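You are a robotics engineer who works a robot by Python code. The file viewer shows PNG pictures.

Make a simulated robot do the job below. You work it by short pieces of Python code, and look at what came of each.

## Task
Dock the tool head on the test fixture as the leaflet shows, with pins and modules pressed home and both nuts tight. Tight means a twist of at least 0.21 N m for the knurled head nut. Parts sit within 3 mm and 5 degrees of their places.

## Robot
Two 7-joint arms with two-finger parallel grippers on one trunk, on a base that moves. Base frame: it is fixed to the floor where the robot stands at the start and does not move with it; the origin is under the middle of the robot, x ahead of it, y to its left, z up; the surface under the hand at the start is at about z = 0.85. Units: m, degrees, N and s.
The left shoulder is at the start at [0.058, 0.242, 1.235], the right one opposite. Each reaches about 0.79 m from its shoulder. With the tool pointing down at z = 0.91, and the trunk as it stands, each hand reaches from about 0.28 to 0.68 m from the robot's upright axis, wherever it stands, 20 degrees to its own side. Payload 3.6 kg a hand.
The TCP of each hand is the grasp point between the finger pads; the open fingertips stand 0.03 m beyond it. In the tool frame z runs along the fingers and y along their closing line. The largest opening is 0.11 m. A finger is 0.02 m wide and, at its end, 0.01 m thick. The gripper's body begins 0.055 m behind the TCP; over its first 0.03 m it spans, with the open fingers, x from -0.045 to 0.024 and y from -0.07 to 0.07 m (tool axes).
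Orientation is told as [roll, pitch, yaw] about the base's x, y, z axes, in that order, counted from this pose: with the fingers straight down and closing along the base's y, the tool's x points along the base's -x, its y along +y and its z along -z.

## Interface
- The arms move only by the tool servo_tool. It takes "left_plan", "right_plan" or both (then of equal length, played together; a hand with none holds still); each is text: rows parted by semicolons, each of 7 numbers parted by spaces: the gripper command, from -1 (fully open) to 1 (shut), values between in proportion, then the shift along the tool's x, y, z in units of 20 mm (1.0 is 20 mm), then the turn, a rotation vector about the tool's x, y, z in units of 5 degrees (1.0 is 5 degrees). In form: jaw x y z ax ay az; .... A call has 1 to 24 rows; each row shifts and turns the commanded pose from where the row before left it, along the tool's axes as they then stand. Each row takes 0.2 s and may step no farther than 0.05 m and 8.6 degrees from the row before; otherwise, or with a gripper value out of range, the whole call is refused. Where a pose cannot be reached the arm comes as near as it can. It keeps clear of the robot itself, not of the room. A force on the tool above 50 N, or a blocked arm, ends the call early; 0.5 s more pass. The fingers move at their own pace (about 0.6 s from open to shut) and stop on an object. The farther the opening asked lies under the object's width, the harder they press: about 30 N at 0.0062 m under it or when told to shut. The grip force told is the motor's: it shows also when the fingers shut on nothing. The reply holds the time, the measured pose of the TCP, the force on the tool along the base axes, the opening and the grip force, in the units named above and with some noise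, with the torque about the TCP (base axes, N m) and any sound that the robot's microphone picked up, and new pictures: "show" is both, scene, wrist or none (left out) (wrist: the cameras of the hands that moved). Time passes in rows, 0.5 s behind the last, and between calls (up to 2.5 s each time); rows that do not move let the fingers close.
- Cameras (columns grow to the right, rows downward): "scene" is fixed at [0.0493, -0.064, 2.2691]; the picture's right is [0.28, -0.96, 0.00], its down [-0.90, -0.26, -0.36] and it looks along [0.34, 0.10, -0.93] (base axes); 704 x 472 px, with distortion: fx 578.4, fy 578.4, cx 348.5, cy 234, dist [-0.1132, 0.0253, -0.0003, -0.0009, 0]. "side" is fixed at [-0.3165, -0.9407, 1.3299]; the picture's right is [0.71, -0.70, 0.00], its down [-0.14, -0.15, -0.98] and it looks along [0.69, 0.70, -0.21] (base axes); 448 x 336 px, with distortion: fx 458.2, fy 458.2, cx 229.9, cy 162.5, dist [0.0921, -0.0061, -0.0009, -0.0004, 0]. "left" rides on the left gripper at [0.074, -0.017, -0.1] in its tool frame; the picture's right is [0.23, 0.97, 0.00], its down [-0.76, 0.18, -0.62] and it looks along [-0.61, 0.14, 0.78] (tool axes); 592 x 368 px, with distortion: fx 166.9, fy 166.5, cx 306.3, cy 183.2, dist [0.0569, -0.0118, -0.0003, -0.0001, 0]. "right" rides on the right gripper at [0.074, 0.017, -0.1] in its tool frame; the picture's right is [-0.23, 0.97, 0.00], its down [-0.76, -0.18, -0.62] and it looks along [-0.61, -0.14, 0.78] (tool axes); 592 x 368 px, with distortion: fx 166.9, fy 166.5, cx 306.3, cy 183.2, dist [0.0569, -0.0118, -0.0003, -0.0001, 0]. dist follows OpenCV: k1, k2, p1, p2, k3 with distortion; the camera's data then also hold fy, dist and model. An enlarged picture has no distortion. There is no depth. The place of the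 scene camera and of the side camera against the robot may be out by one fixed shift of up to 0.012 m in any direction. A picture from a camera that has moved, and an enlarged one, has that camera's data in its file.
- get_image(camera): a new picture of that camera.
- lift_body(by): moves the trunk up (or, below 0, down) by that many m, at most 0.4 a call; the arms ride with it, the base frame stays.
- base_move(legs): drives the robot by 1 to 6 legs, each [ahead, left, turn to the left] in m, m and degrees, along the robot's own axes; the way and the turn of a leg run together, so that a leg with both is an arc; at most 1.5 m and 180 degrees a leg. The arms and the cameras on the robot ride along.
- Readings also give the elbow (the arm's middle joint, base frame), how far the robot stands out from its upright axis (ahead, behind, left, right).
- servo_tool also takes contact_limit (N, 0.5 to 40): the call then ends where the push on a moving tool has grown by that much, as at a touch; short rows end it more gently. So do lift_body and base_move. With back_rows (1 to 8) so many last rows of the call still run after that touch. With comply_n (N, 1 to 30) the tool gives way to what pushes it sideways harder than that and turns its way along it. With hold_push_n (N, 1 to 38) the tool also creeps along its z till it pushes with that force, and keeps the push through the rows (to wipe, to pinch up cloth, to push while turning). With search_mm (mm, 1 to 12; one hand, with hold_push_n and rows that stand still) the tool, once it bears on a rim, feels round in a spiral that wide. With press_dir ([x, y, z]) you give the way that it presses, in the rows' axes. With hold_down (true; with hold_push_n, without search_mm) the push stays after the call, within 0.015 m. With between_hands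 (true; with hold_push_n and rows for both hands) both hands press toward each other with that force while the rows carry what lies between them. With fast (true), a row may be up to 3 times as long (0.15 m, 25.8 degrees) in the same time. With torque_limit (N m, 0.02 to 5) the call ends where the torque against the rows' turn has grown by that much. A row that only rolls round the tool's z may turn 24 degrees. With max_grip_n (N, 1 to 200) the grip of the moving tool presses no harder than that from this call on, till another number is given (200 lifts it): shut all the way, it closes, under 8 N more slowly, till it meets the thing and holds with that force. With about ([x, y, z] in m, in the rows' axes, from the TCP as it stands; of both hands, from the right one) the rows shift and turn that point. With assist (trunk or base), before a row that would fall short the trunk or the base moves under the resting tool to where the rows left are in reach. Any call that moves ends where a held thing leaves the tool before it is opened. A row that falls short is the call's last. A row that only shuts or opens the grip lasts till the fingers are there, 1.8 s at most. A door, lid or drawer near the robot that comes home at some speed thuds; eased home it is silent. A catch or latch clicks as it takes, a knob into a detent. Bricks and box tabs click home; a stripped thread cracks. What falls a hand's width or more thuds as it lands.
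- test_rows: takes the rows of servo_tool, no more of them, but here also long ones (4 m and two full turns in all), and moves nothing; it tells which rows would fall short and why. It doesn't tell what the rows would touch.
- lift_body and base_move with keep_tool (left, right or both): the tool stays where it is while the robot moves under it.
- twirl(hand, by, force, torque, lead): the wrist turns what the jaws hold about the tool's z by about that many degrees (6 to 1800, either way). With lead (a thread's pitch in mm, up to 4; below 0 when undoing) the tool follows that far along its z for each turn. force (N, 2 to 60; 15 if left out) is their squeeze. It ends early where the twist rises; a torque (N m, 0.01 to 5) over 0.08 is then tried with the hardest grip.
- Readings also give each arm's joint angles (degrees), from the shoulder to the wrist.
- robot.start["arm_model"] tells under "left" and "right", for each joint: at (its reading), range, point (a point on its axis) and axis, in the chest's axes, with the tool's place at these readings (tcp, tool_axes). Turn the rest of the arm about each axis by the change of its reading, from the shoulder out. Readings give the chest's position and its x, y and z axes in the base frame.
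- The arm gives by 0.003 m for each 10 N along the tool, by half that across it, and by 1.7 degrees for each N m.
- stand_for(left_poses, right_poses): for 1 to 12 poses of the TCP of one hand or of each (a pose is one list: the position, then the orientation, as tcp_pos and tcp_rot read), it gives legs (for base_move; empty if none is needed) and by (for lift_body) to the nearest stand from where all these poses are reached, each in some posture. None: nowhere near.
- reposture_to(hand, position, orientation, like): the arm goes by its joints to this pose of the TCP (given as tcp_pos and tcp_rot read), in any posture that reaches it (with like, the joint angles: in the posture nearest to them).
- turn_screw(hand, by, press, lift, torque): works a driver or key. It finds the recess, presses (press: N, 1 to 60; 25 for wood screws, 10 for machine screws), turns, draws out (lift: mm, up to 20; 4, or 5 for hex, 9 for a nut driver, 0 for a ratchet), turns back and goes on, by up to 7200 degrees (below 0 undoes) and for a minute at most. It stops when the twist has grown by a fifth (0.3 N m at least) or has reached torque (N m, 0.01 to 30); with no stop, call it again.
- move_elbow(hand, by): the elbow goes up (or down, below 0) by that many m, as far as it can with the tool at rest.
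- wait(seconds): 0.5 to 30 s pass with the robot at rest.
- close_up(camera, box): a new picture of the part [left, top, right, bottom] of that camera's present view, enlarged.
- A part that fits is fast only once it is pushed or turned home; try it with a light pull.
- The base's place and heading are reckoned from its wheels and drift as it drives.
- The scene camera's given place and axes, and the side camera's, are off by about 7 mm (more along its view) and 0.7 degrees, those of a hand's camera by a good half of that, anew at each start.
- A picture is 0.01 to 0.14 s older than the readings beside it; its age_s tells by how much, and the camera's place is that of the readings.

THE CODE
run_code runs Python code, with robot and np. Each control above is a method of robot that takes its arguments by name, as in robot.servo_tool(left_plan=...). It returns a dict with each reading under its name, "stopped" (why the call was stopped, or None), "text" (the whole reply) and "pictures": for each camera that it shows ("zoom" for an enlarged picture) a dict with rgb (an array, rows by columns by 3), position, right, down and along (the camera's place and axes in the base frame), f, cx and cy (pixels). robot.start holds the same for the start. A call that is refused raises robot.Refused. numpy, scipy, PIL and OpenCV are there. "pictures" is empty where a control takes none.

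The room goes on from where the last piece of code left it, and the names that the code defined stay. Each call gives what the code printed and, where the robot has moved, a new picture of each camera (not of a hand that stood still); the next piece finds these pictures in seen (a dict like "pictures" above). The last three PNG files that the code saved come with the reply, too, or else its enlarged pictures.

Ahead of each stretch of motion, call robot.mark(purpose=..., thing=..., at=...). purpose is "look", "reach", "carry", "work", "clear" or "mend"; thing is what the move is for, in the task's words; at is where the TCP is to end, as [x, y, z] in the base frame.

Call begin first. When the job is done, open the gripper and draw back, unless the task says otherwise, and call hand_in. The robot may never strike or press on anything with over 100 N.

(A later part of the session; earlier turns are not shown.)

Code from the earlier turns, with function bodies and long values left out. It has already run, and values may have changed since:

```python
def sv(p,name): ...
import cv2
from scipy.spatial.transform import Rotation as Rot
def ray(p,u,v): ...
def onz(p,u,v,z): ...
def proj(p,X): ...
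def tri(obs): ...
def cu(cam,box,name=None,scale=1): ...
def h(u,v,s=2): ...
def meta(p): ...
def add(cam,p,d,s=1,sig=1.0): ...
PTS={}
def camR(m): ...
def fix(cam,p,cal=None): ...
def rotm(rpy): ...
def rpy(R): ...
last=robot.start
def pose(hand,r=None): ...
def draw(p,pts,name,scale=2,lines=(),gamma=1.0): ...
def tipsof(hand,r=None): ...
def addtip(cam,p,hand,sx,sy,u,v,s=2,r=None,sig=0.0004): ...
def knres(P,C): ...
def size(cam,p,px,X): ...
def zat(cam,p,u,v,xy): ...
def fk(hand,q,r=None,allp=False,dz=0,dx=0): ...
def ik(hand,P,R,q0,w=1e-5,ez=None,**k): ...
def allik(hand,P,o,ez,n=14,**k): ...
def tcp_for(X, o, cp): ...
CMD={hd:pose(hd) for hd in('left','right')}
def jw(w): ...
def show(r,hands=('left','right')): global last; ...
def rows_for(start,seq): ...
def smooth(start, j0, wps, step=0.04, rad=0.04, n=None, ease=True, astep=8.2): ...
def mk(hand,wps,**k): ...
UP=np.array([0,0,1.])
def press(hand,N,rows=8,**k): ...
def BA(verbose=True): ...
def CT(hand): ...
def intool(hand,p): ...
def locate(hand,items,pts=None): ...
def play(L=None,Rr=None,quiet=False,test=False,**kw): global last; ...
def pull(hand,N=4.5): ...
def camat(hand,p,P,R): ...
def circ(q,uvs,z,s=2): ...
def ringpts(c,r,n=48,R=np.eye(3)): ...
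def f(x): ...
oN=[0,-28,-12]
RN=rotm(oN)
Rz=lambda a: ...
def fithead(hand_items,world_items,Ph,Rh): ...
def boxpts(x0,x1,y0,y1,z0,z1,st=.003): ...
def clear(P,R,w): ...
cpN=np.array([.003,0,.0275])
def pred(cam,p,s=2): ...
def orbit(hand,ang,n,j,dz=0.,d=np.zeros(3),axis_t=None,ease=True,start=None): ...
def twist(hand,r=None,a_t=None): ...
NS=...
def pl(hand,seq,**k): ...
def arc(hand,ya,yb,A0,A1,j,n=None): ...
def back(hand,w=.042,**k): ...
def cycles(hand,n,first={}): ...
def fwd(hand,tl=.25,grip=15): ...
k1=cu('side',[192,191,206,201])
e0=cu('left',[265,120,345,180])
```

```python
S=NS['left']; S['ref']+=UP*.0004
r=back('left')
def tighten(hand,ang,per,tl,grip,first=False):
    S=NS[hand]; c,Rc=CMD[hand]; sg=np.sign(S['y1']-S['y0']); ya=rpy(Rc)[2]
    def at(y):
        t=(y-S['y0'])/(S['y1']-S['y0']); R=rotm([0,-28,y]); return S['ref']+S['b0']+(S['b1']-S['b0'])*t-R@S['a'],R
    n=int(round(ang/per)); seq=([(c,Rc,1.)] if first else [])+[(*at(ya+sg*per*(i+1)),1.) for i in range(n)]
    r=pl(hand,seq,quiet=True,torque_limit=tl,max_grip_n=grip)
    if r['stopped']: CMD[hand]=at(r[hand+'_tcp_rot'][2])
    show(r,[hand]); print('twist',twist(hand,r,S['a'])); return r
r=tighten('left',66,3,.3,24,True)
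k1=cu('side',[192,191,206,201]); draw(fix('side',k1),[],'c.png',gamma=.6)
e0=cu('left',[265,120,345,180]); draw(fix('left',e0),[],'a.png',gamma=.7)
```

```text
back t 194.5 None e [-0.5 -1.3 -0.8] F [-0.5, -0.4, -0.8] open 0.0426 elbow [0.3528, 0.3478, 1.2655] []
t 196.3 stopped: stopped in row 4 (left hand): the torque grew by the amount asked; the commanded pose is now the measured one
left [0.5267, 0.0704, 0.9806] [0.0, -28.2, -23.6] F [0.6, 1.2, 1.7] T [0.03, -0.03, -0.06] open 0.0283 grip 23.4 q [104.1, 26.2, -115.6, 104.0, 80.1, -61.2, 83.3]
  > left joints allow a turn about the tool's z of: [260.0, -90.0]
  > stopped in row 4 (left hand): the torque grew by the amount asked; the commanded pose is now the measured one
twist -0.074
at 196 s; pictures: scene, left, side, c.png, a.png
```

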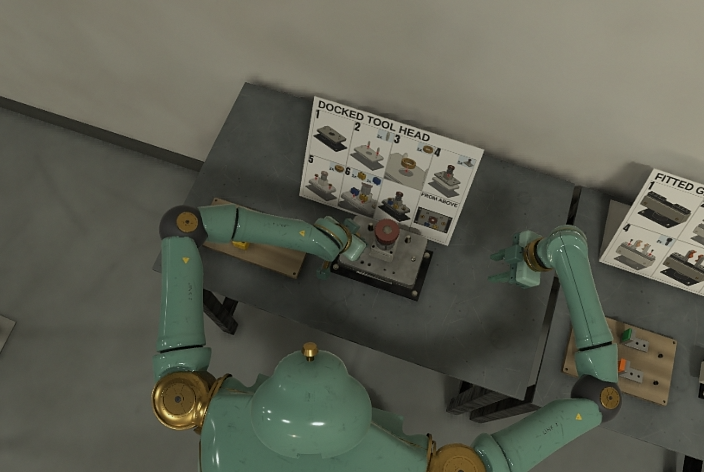

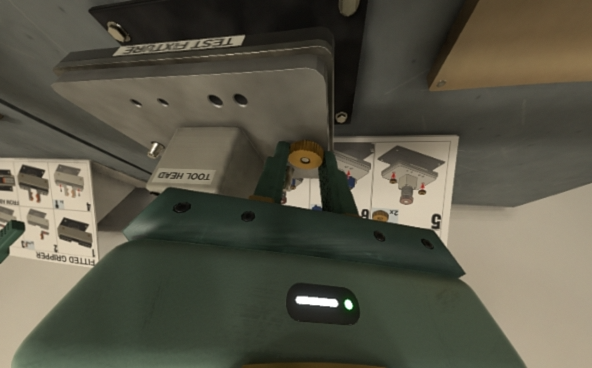

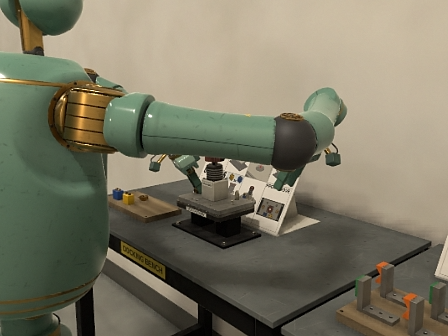

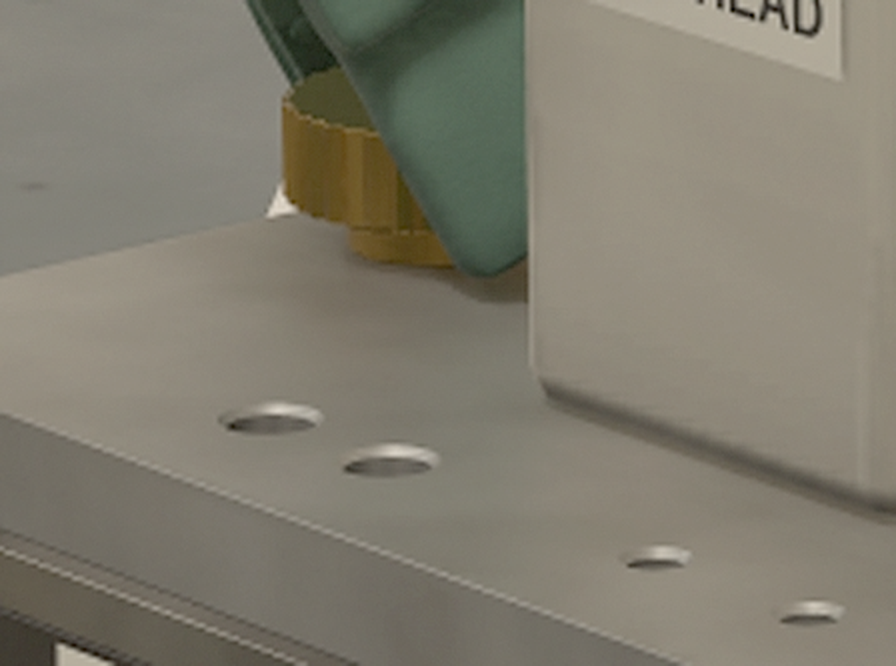

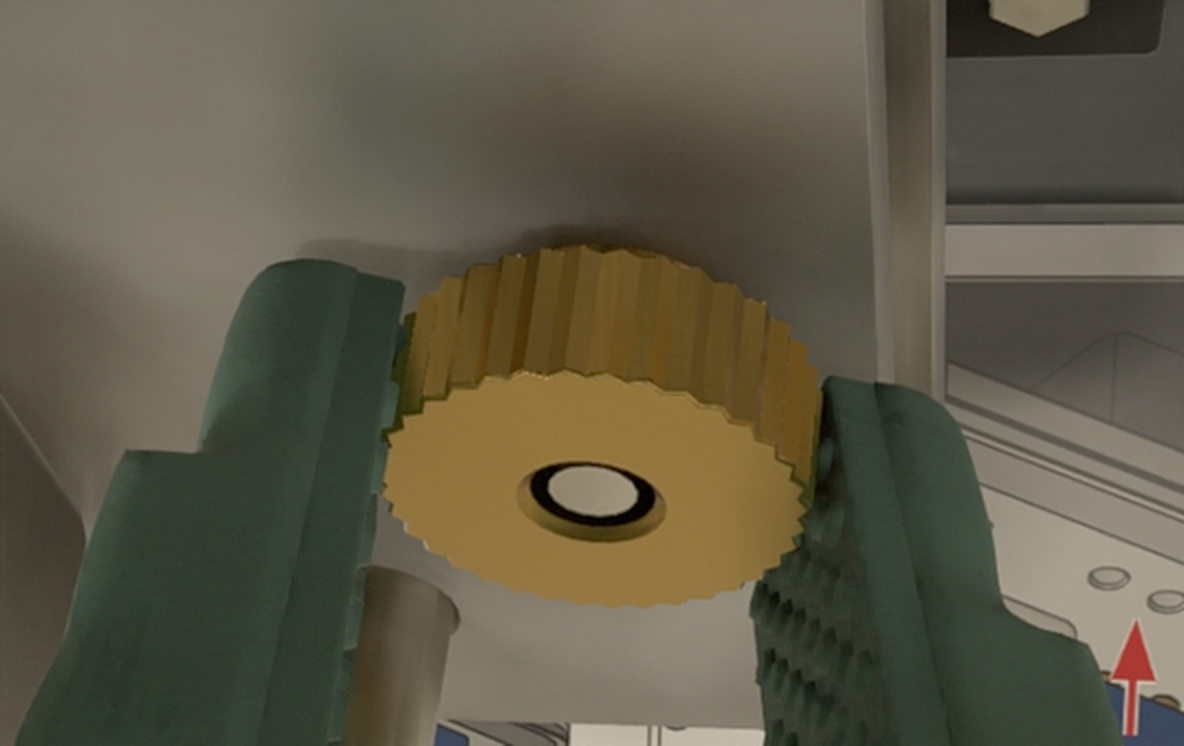

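```python
CMD['left']=pose('left')
def nip(hand,ang,n=2):
    S=NS[hand]; sg=np.sign(S['y1']-S['y0'])
    seq=orbit(hand,sg*ang,n,1.,axis_t=S['a'],ease=False)
    r=pl(hand,seq,quiet=True,max_grip_n=30); show(r,[hand]); print('twist',twist(hand,r,S['a'])); return r
r=nip('left',1.5)
k1=cu('side',[192,191,206,201]); draw(fix('side',k1),[],'c.png',gamma=.6)
e0=cu('left',[265,120,345,180]); draw(fix('left',e0),[],'a.png',gamma=.7)
```

```text
t 196.9 stopped: None
left [0.5268, 0.0704, 0.9806] [0.0, -28.2, -24.1] F [0.6, 0.2, 0.9] T [-0.02, 0.0, 0.37] open 0.0282 grip 29.6 q [104.0, 26.4, -115.5, 104.0, 80.2, -60.9, 82.5]
  > left joints allow a turn about the tool's z of: [260.0, -90.0]
twist 0.366
at 197 s; pictures: scene, side, c.png, a.png
```

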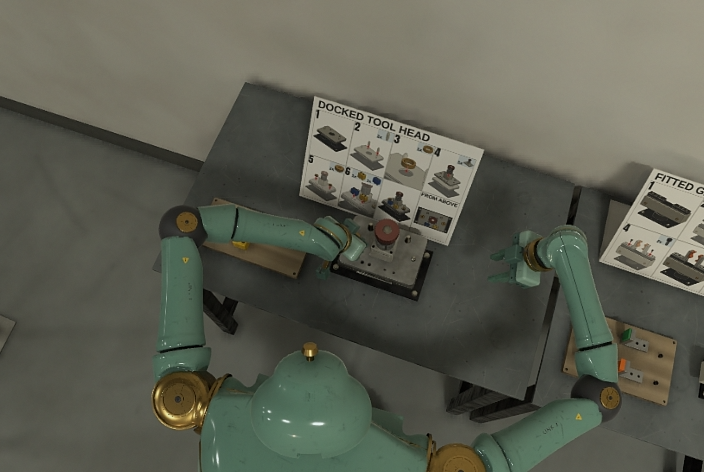

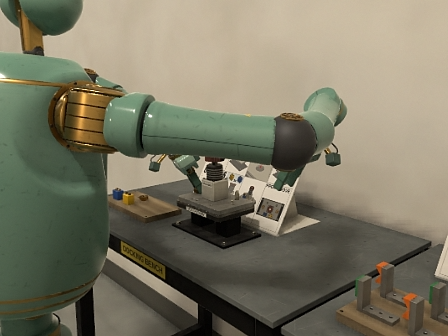

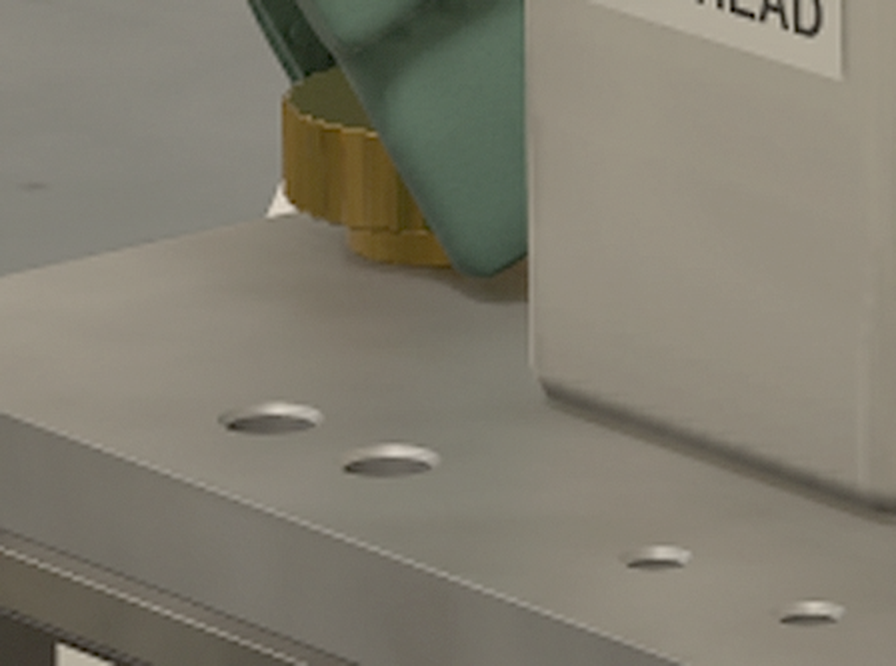

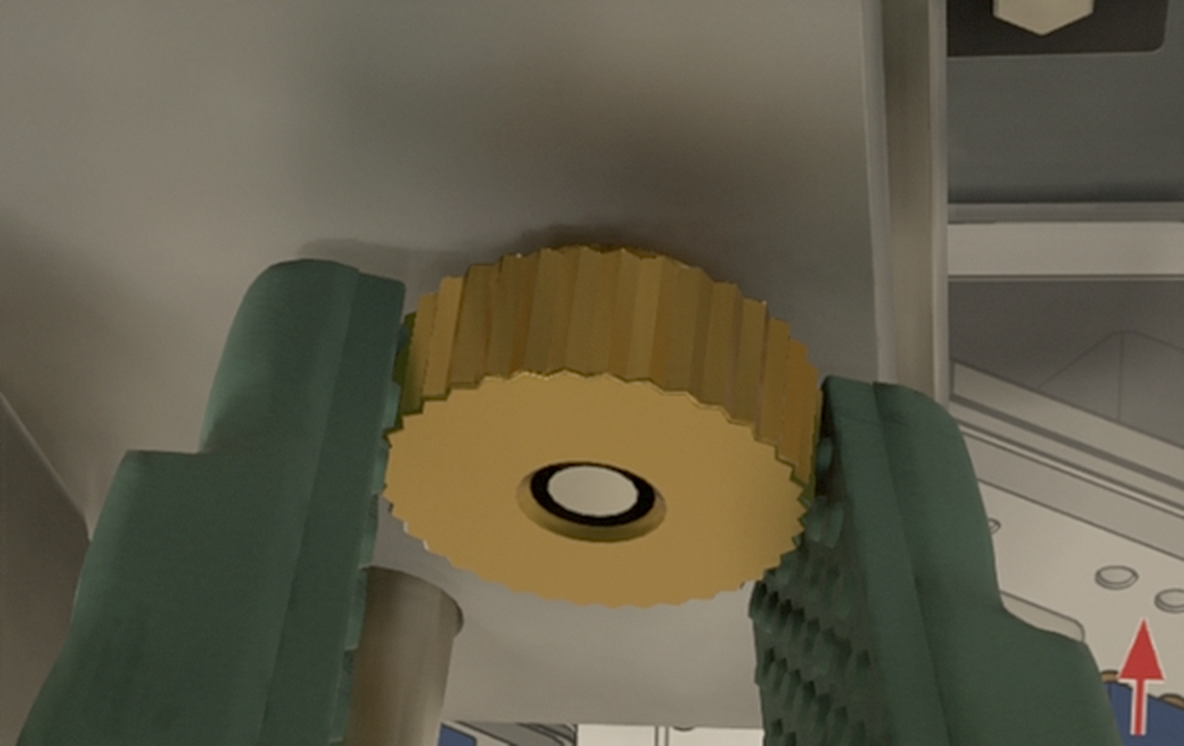

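```python
c,Rc=CMD['left']
robot.mark(purpose='clear',thing='first nut',at=list(map(float,c+[0,.03,.03])))
play([(c,Rc,jw(.042))],quiet=True,max_grip_n=200); show(last,['left'])
CMD['left']=(pose('left')[0],Rc); c=CMD['left'][0]
GN=tcp_for(PTS['nut1']-UP*.005,oN,cpN)
robot.mark(purpose='reach',thing='second nut',at=list(map(float,GN)))
seq=mk('left',[(c+[-.01,.005,.032],Rc,jw(.042)),(np.r_[GN[0],GN[1]-.11,c[2]+.03],rotm([0,-28,-16]),jw(.042)),(GN+UP*.03,RN,jw(.042))],step=.04,rad=[.012,.06])
print([clear(s[0],s[1],.042) for s in seq[:4]])
r=play(seq)
e1=cu('left',[250,85,420,185]); draw(fix('left',e1),[],'a.png',gamma=.8); pred('left',e1)
```

```text
t 197.5 stopped: None
left [0.5255, 0.071, 0.9809] [0.0, -28.0, -24.9] F [0.3, -0.3, 0.1] T [0.0, 0.02, 0.0] open 0.0425 grip 0.0 q [104.0, 26.7, -115.5, 104.0, 80.3, -60.4, 81.1]
  > left_mean force: [0.18, 0.25, 0.7]
  > right_mean force: [0.03, -0.1, -0.4]
  > left joints allow a turn about the tool's z of: [260.0, -90.0]
[array([ 18.9, 103.2,  14.3,  34.4,  18.4]), array([ 34.7, 124. ,  32.4,  48.8,  35.5]), array([ 65.9, 133. ,  70.6,  69.1,  35. ]), array([100.8, 146.9, 109.2, 100.4,  34.5])]
t 199.9 stopped: None
left [0.5124, 0.3466, 0.9288] [-0.1, -28.2, -12.2] F [0.4, -0.5, 0.2] T [0.0, 0.04, 0.02] open 0.0425 grip 0.1 q [102.2, 64.5, -123.6, 105.8, 74.7, -45.7, 55.8]
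  > left joints allow a turn about the tool's z of: [230.0, -120.0]
  err left [-1.7  0.1 -1.7] [-0.13 -0.18 -0.25]
591 {'nut1': (408.5, 371.3), 'nut2': (13.5, 279.7), 'tFL': (1121.2, 535.0), 'yA': (572.3, 149.5), 'yB': (353.2, 122.2)}
at 200 s; pictures: scene, left, side, a.png
```

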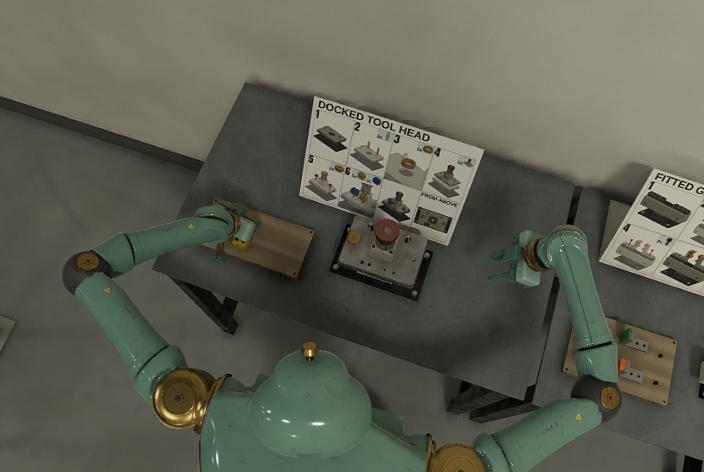

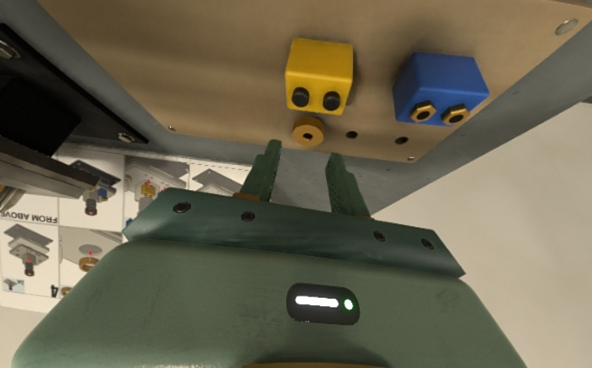

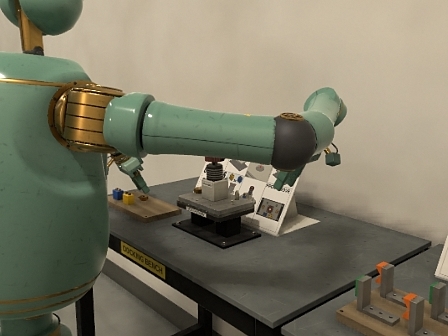

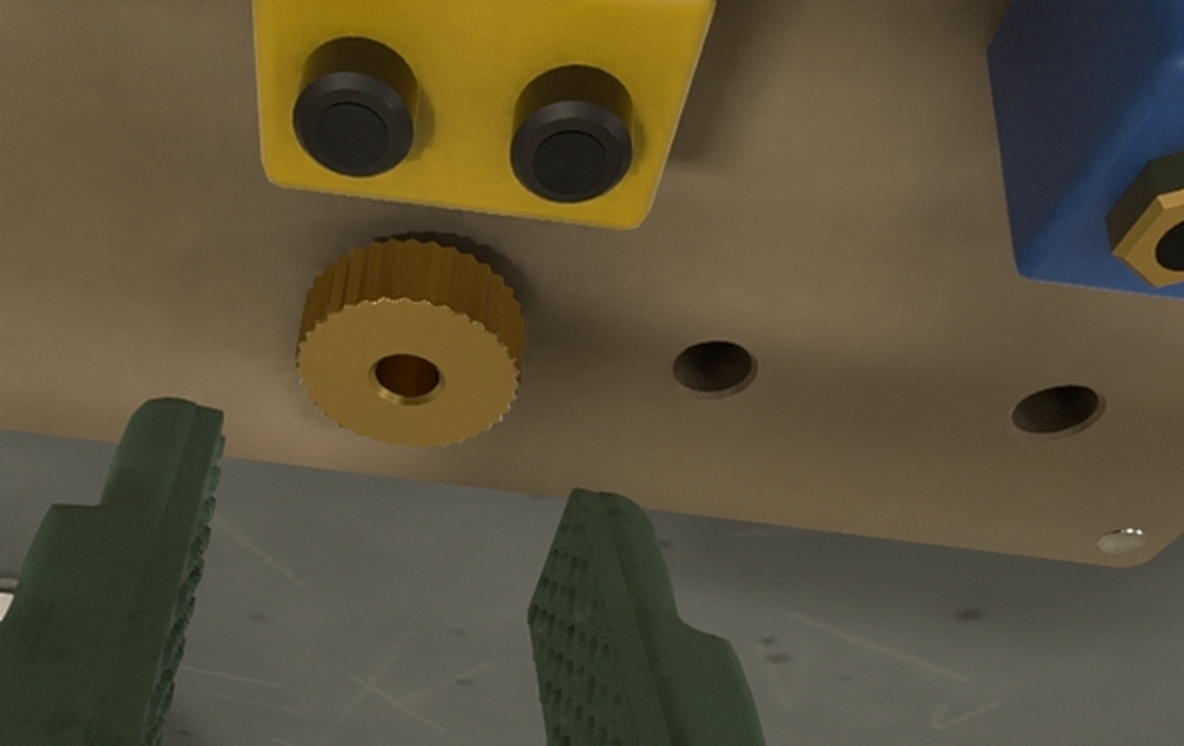

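```python
dd=dict(nut1=(407,379),tFL=(1121.5,540.5),yA=(569.5,159.5),yB=(352,132)); P,R=locate('left',[(e1,dd)]); add('left',e1,dd,2)
def sync(hand,P,R,k=.6):
    c,Rc=CMD[hand]; CMD[hand]=(c+(P-c)*.8,Rot.from_rotvec(Rot.from_matrix(R@Rc.T).as_rotvec()*k).as_matrix()@Rc)
sync('left',P,R); P=CMD['left'][0]
seq=[(np.r_[P[:2]+(GN-P)[:2]*min(1,t*4),P[2]+(GN-P)[2]*t],RN,jw(.040)) for t in (.15,.45,.75,.94,1,1)]+[(GN,RN,1.)]
r=play(seq)
e1=cu('left',[250,95,420,195]); draw(fix('left',e1),[],'a.png',gamma=.8); pred('left',e1)
```

```text
located [0.5107 0.3469 0.9282] [ -0.15 -28.11 -12.03] vs reading [-1.7  0.3 -0.6] vs cmd [-3.4  0.4 -2.3] res [ 0.6 -0.3  0.1 -0.3  0.3 -0.1 -0.7  0.4]
t 201.9 stopped: None
left [0.5164, 0.345, 0.9022] [0.2, -28.0, -11.7] F [0.6, 0.0, -0.6] T [0.04, -0.02, 0.0] open 0.0284 grip 30.4 q [97.8, 62.1, -123.1, 102.6, 70.5, -42.8, 57.8]
  > left_mean force: [-0.32, -0.13, -0.16]
  > right_mean force: [-0.04, 0.12, 0.17]
  > left joints allow a turn about the tool's z of: [240.0, -120.0]
  err left [ 2.3 -1.5  1.7] [ 0.17 -0.04  0.39]
591 {'nut1': (394.2, 453.2), 'tFL': (1161.2, 596.0), 'yA': (582.0, 300.8), 'yB': (324.8, 268.9)}
at 202 s; pictures: scene, left, side, a.png
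```

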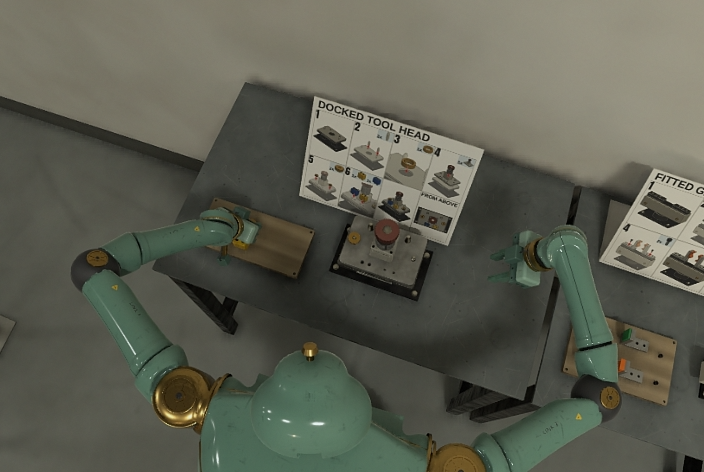

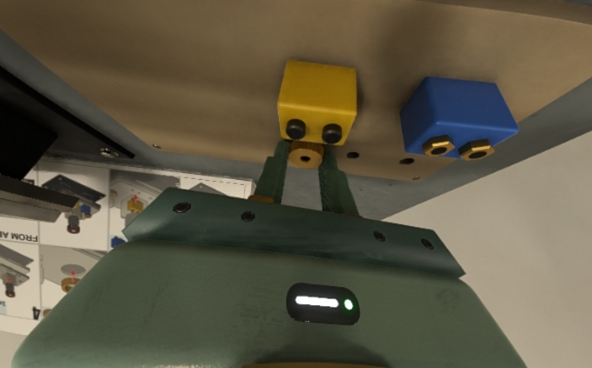

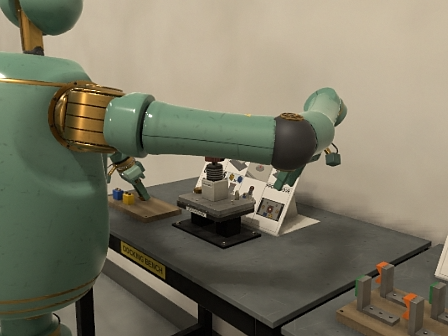

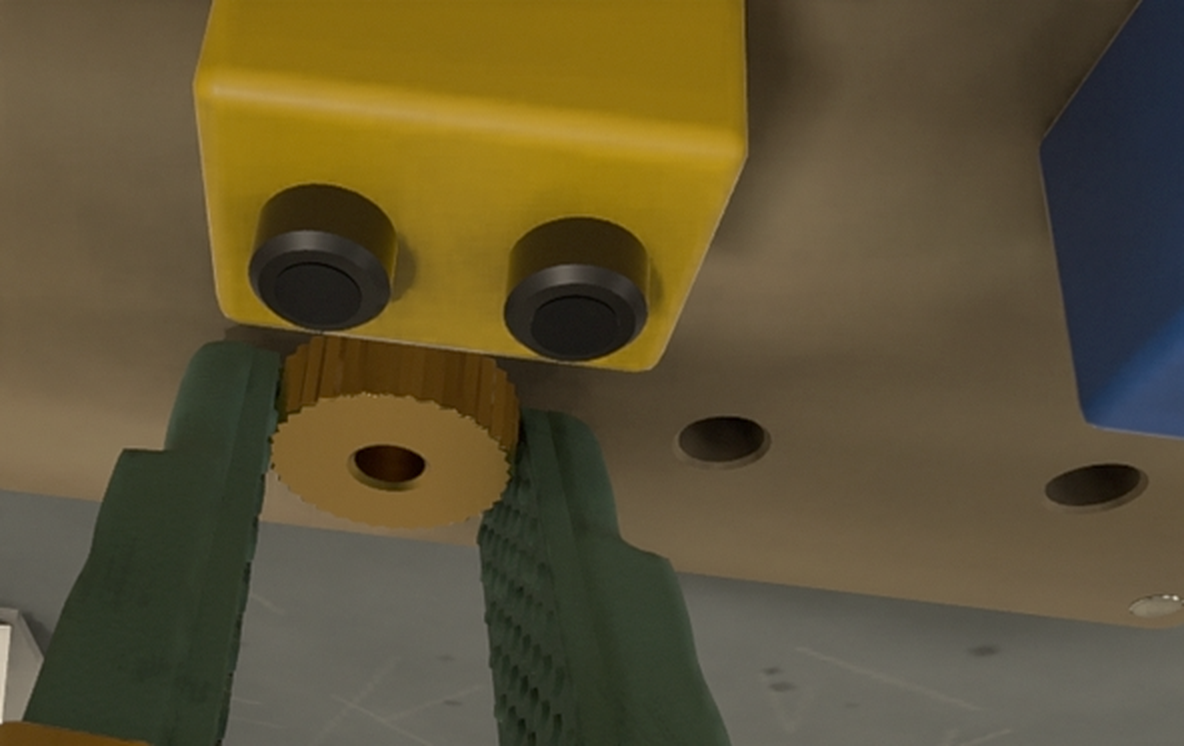

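```python
dd=dict(nut1=(388,467.5),tFL=(1157,605),yA=(574.5,320.5),yB=(316.5,289)); P,R=locate('left',[(e1,dd)])
nt=R.T@(PTS['nut1']-P); nax=R.T@UP; print(nt,nax)
oS=[0,-28,18]; RS=rotm(oS)
HS=tcp_for(PTS['stR']+UP*(.015+.006),oS,nt)
c=CMD['left'][0]; zt=HS[2]+.008
sL=[(c+UP*d,RN,1.) for d in(.004,.012,.024)]
sL+=smooth((c+UP*.024,RN),1.,[(np.array([.50,.30,zt]),rotm([0,-28,-10]),1.),(np.array([.445,.03,zt]),rotm([0,-28,3]),1.),(np.array([.455,-.095,zt]),rotm([0,-28,15]),1.),(HS+[-.012,-.006,.006],RS,1.),(HS,RS,1.)],step=.04,rad=[.05,.06,.04,.006])
print(len(sL),np.array([clear(s[0],s[1],.03) for s in sL]).min(0))
t=robot.test_rows(left_plan=rows_for(CMD['left'],sL))['text']; print(t)
robot.mark(purpose='carry',thing='second nut',at=list(map(float,HS-UP*.015)))
if 'every row' in t:
    r=play(sL)
    e0=cu('left',[265,120,345,180]); draw(fix('left',e0),[],'a.png',gamma=.7)
    e1=cu('left',[230,60,480,235]); draw(fix('left',e1),[],'b.png',gamma=.8); pred('left',e1)
    k1=cu('side',[218,189,246,210]); draw(fix('side',k1),[],'c.png',gamma=.7); pred('side',k1)
```

```text
located [0.5149 0.3462 0.9009] [  0.25 -27.91 -11.72] vs reading [-1.5  1.2 -1.3] vs cmd [ 0.8 -0.3  0.4] res [ 0.2 -0.9  0.1  0.2  0.2  0.2 -0.3  0.1]
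[ 0.0016 -0.      0.0231] [-0.4681  0.0038 -0.8837]
19 [ 14.  105.6  18.3  29.3 -72.7]
every row is in reach
t 206.3 stopped: None
left [0.52, -0.0893, 1.002] [0.1, -27.9, 18.0] F [0.0, 0.1, -0.7] T [0.02, -0.01, -0.02] open 0.0284 grip 29.8 q [104.4, -12.9, -113.3, 70.8, 104.4, -89.6, 132.3]
  > left joints allow a turn about the tool's z of: [300.0, -50.0]
  err left [ 3.9 -2.   1. ] [0.05 0.12 0.05]
364 {'boNL': (1008.0, 240.4), 'nut1': (1162.7, 545.4), 'nut2': (1149.3, 508.0), 'stL': (824.2, 542.0), 'stR': (411.8, 322.8), 'tFL': (1139.6, 596.0), 'tFR': (923.9, 435.4), 'boFR': (257.2, 108.7), 'DbA': (938.1, 386.0), 'DbB': (899.8, 354.1), 'DcNL': (819.7, 637.8), 'DcNR': (689.3, 583.3), 'DyA': (796.3, 268.7), 'DyB': (726.5, 211.6), 'pL': (648.9, 587.4), 'pR': (403.9, 488.8), 'DsL': (818.2, 502.1), 'DsR': (417.8, 272.4)}
7034 {'stR': (462.7, 338.5), 'pR': (600.8, 56.7), 'DsR': (462.8, 482.9)}
at 206 s; pictures: scene, left, side, a.png, b.png, c.png
```

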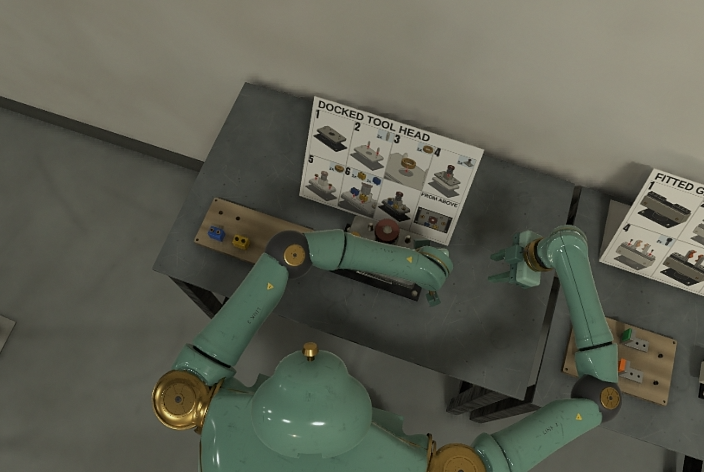

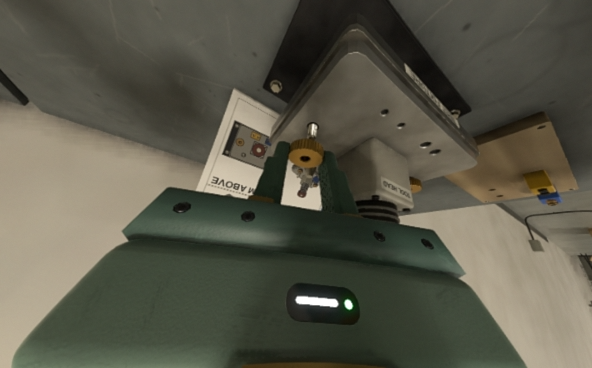

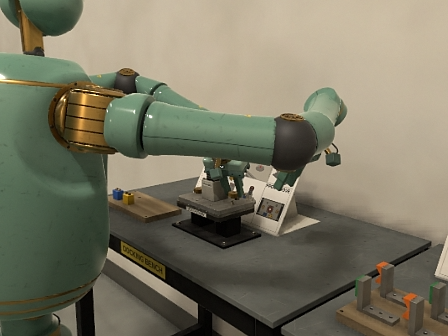

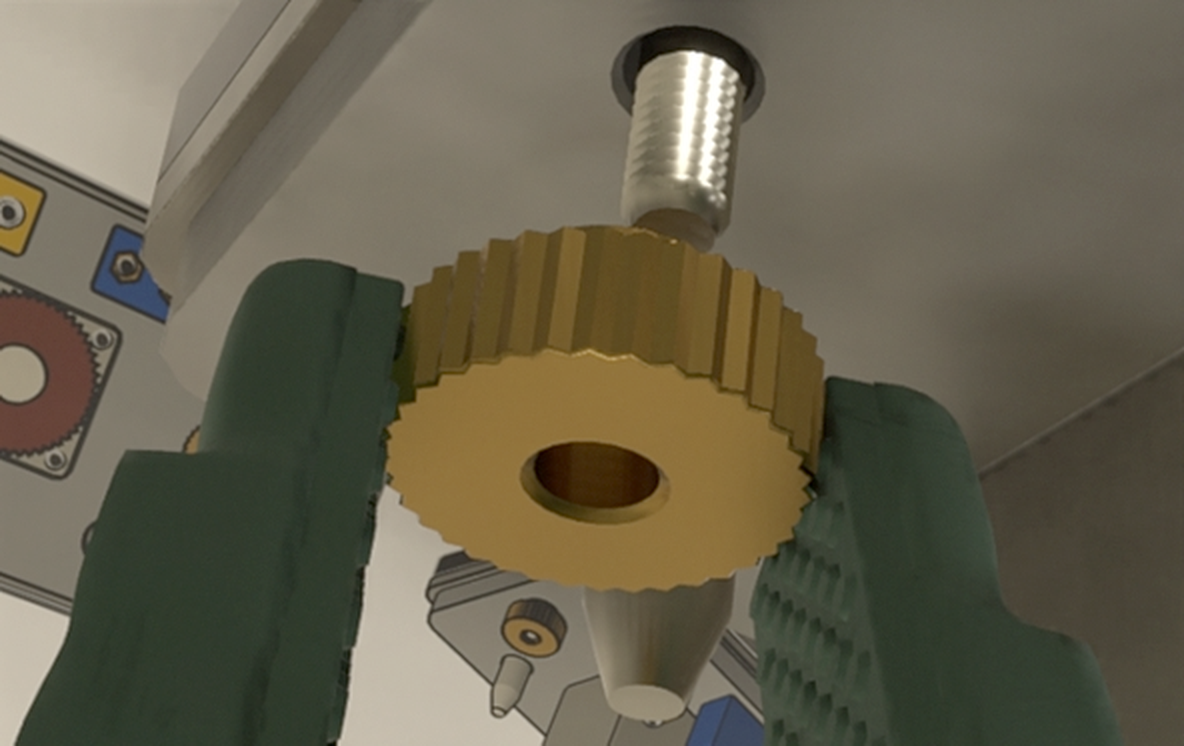

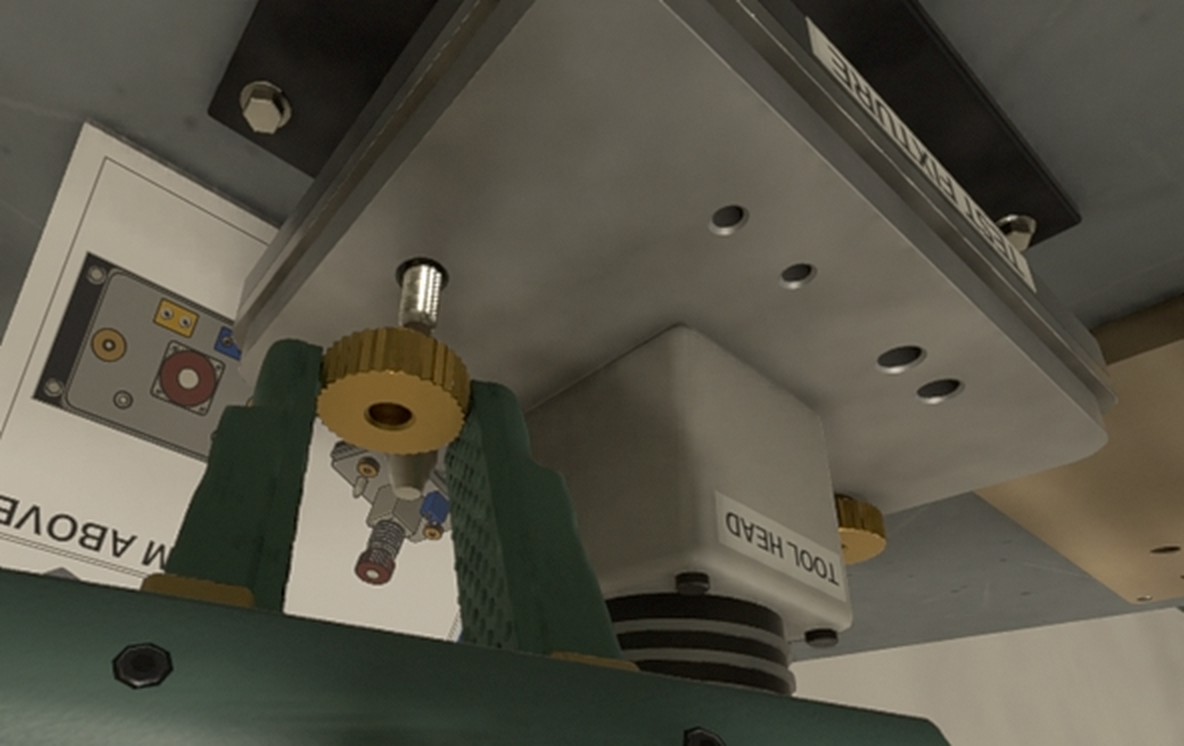

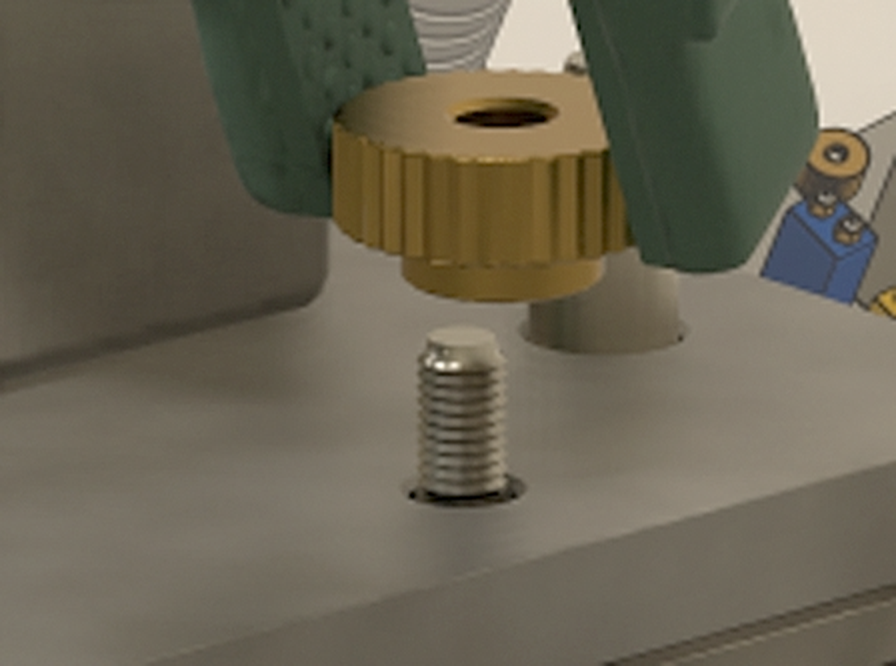

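```python
P,R=locate('left',[(e1,dict(DbA=(939.5,390.5),DbB=(902,359),DyA=(798,276),DyB=(728.5,220),DcNL=(821,640.5),DcNR=(692,586.5))),(e0,dict(pR=(647,703),DsR=(688.5,82)))])
X=P+R@nt; d=PTS['stR']-X; print(d*1000,d[:2]@[.71,-.70]*1000, R@nax)
h3=cu('right',[285,150,345,200]); draw(fix('right',h3),[],'b.png',gamma=.7)
c,Rc=CMD['left']; d=d*[1,1,0]*.9
r=play([(c+d-UP*z,Rc,1.) for z in (.002,.0042)])
e0=cu('left',[265,120,345,180]); draw(fix('left',e0),[],'a.png',gamma=.7)
k1=cu('side',[218,189,246,210]); draw(fix('side',k1),[],'c.png',gamma=.7)
h3=cu('right',[285,150,345,200]); draw(fix('right',h3),[],'b.png',1,gamma=.7)
```

```text
located [ 0.5192 -0.0894  1.0007] [ -0.03 -27.8   18.19] vs reading [-0.8 -0.1 -1.3] vs cmd [ 3.1 -2.1 -0.3] res [ 0.1  0.  -0.4  0.   0.3 -0.9  0.4 -1.1  0.8  0.5  0.4  0.6 -0.3 -2.
 -0.3  2. ]
[ -3.0392   2.1471 -20.661 ] -3.660808094999541 [0.0005 0.0046 1.    ]
t 207.1 stopped: None
left [0.5181, -0.0872, 0.9957] [0.1, -27.9, 18.0] F [-0.4, -0.6, -1.1] T [0.0, 0.02, 0.01] open 0.0284 grip 29.8 q [104.3, -12.6, -113.6, 71.8, 104.0, -89.3, 133.1]
  > left joints allow a turn about the tool's z of: [300.0, -40.0]
  err left [ 4.8 -1.8 -1.1] [0.05 0.12 0.05]
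at 207 s; pictures: scene, left, side, a.png, c.png, b.png
```

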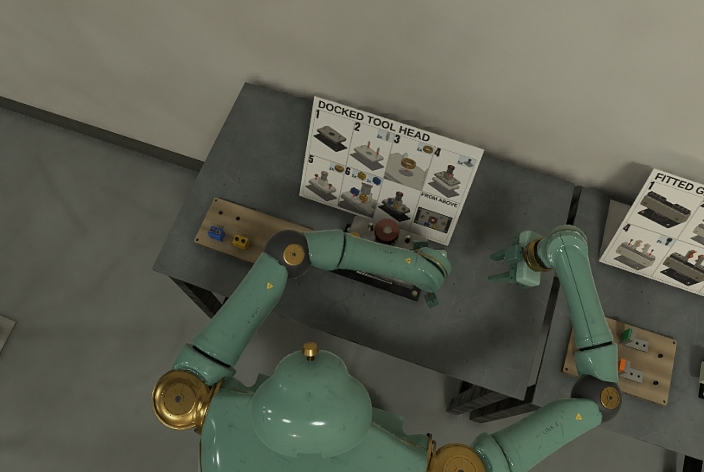

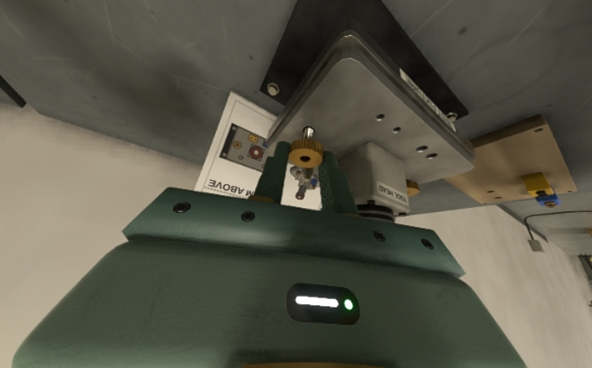

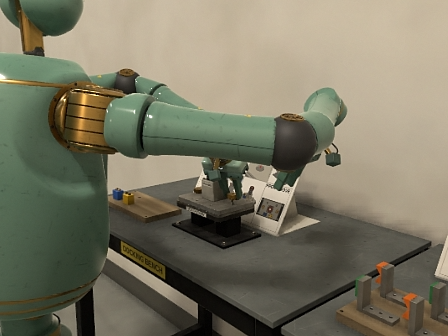

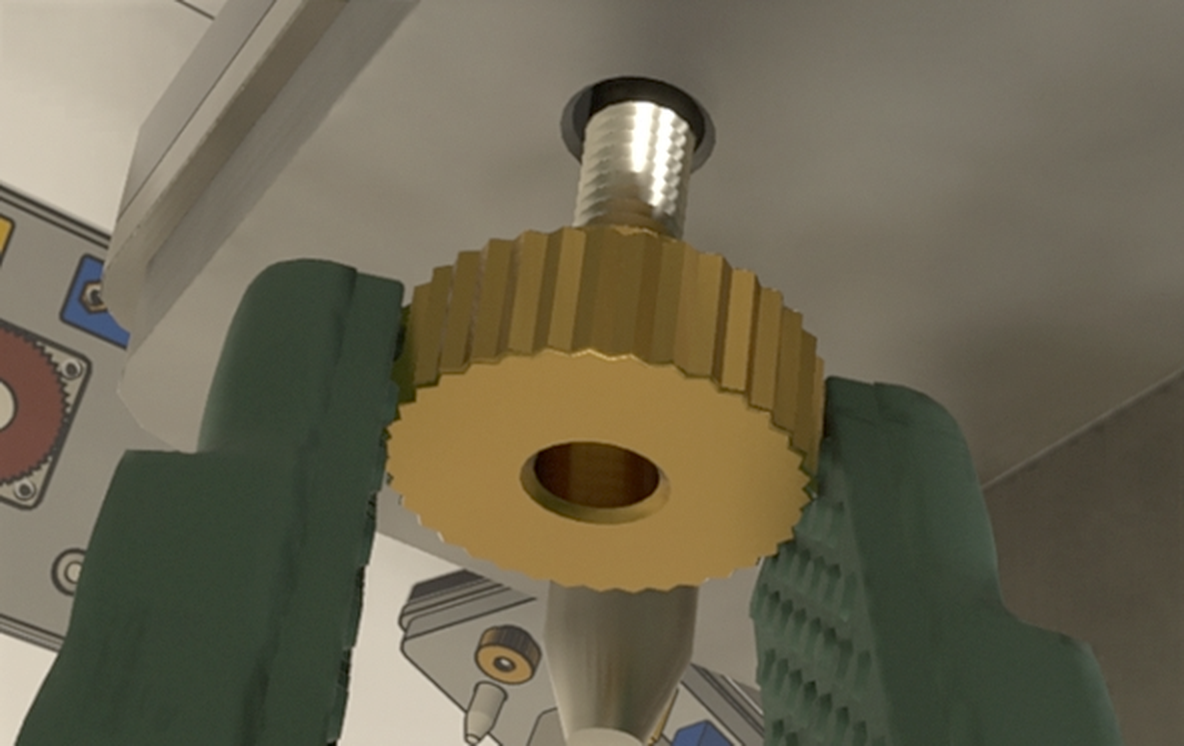

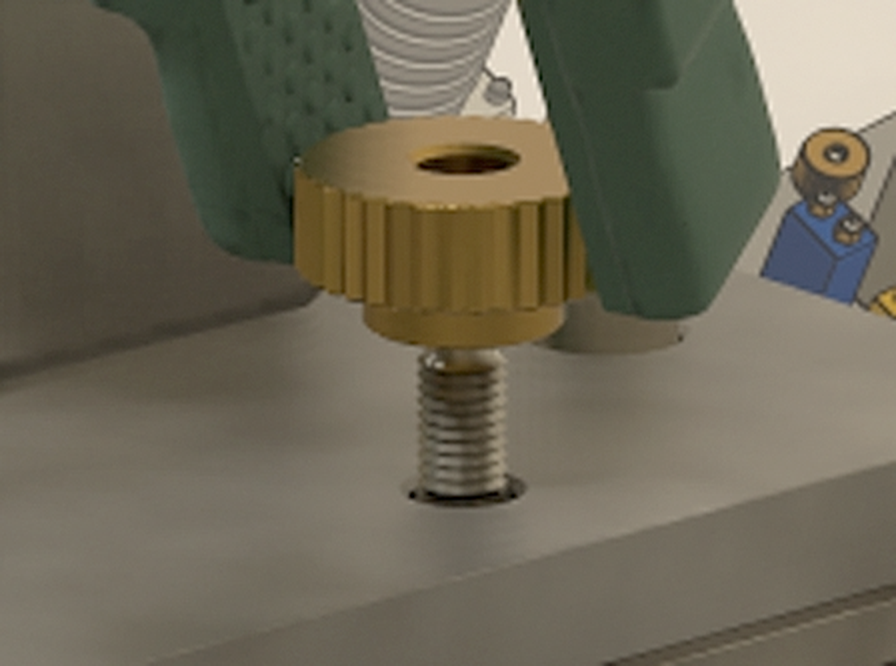

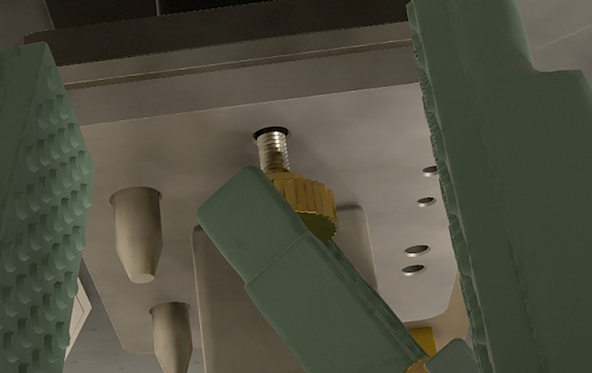

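```python
def track(pa,pb,d,cam,win=16,srch=45):
    # find the patches of picture pa in pb (same zoom)
    A=cv2.cvtColor(np.asarray(pa['rgb']).astype('uint8'),cv2.COLOR_RGB2GRAY); Bm=cv2.cvtColor(np.asarray(pb['rgb']).astype('uint8'),cv2.COLOR_RGB2GRAY); out={}
    for n,uv in d.items():
        u,v=h(*uv); T=cv2.getRectSubPix(A,(2*win+1,2*win+1),(u,v)); W=cv2.getRectSubPix(Bm,(2*srch+1,2*srch+1),(u,v))
        m=cv2.matchTemplate(W,T,cv2.TM_CCOEFF_NORMED); y,x=np.unravel_index(m[1:-1,1:-1].argmax(),m[1:-1,1:-1].shape); x+=1;y+=1
        dx=(m[y,x-1]-m[y,x+1])/2/(m[y,x-1]-2*m[y,x]+m[y,x+1]); dy=(m[y-1,x]-m[y+1,x])/2/(m[y-1,x]-2*m[y,x]+m[y+1,x])
        out[n]=(round(float(uv[0]+2*(x+dx-(srch-win))),1),round(float(uv[1]+2*(y+dy-(srch-win))),1))
    print(out); return out
e1b=cu('left',[230,60,480,235])
dd=track(e1,e1b,dict(DbA=(939.5,390.5),DbB=(902,359),DyA=(798,276),DyB=(728.5,220),DcNL=(821,640.5),DcNR=(692,586.5)),'left',13,32)
P,R=locate('left',[(e1b,dd),(e0,dict(DsR=(638,132)))])
X=P+R@nt; d=PTS['stR']-X; print(d*1000,d[:2]@[.71,-.70]*1000)
```

```text
{'DbA': (925.3, 406.2), 'DbB': (887.4, 375.3), 'DyA': (781.1, 294.2), 'DyB': (709.8, 239.4), 'DcNL': (805.4, 656.8), 'DcNR': (674.5, 606.8)}
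located [ 0.5165 -0.0872  0.9968] [  0.02 -27.96  18.15] vs reading [-1.6 -0.   1.1] vs cmd [ 3.1 -1.9 -0.1] res [ 0.  -0.4 -0.8 -0.2 -0.1 -1.   0.2 -1.1  0.5  1.1 -0.5  0.3  0.3  0.6]
[ -0.348   -0.0965 -16.73  ] -0.17951731249046393
at 207 s; pictures: 257_zoom.png
```

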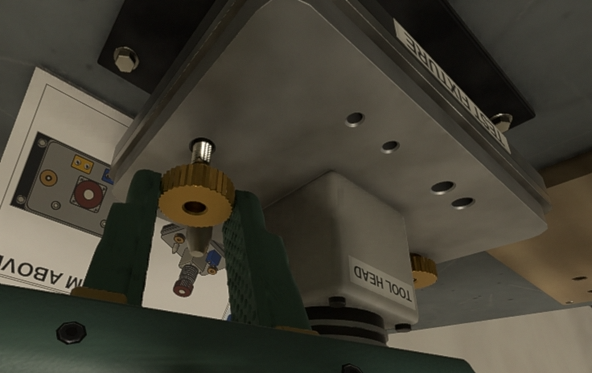

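```python
z0=last['left_tcp_pos'][2]; c,Rc=CMD['left']
r=play([(c+[-.0003,.0002,0],Rc,1.)]*8,hold_push_n=5,press_dir=list(map(float,Rc.T@(-UP)))); print(z0-r['left_tcp_pos'][2])
k1=cu('side',[218,189,246,210]); draw(fix('side',k1),[],'c.png',gamma=.7)
```

```text
t 208.9 stopped: None
left [0.5167, -0.0873, 0.9877] [0.0, -28.1, 18.0] F [1.4, -0.8, 7.1] T [-0.01, -0.05, -0.01] open 0.0284 grip 29.9 q [103.1, -12.8, -114.3, 71.5, 102.5, -88.5, 133.4]
  > left_mean force: [0.57, -0.73, 0.48]
  > right_mean force: [0.15, 0.12, 0.14]
  > left joints allow a turn about the tool's z of: [300.0, -40.0]
  err left [ 3.7 -2.1 -9.1] [ 0.03 -0.1   0.  ]
0.008000000000000007
at 209 s; pictures: scene, left, side, c.png
```

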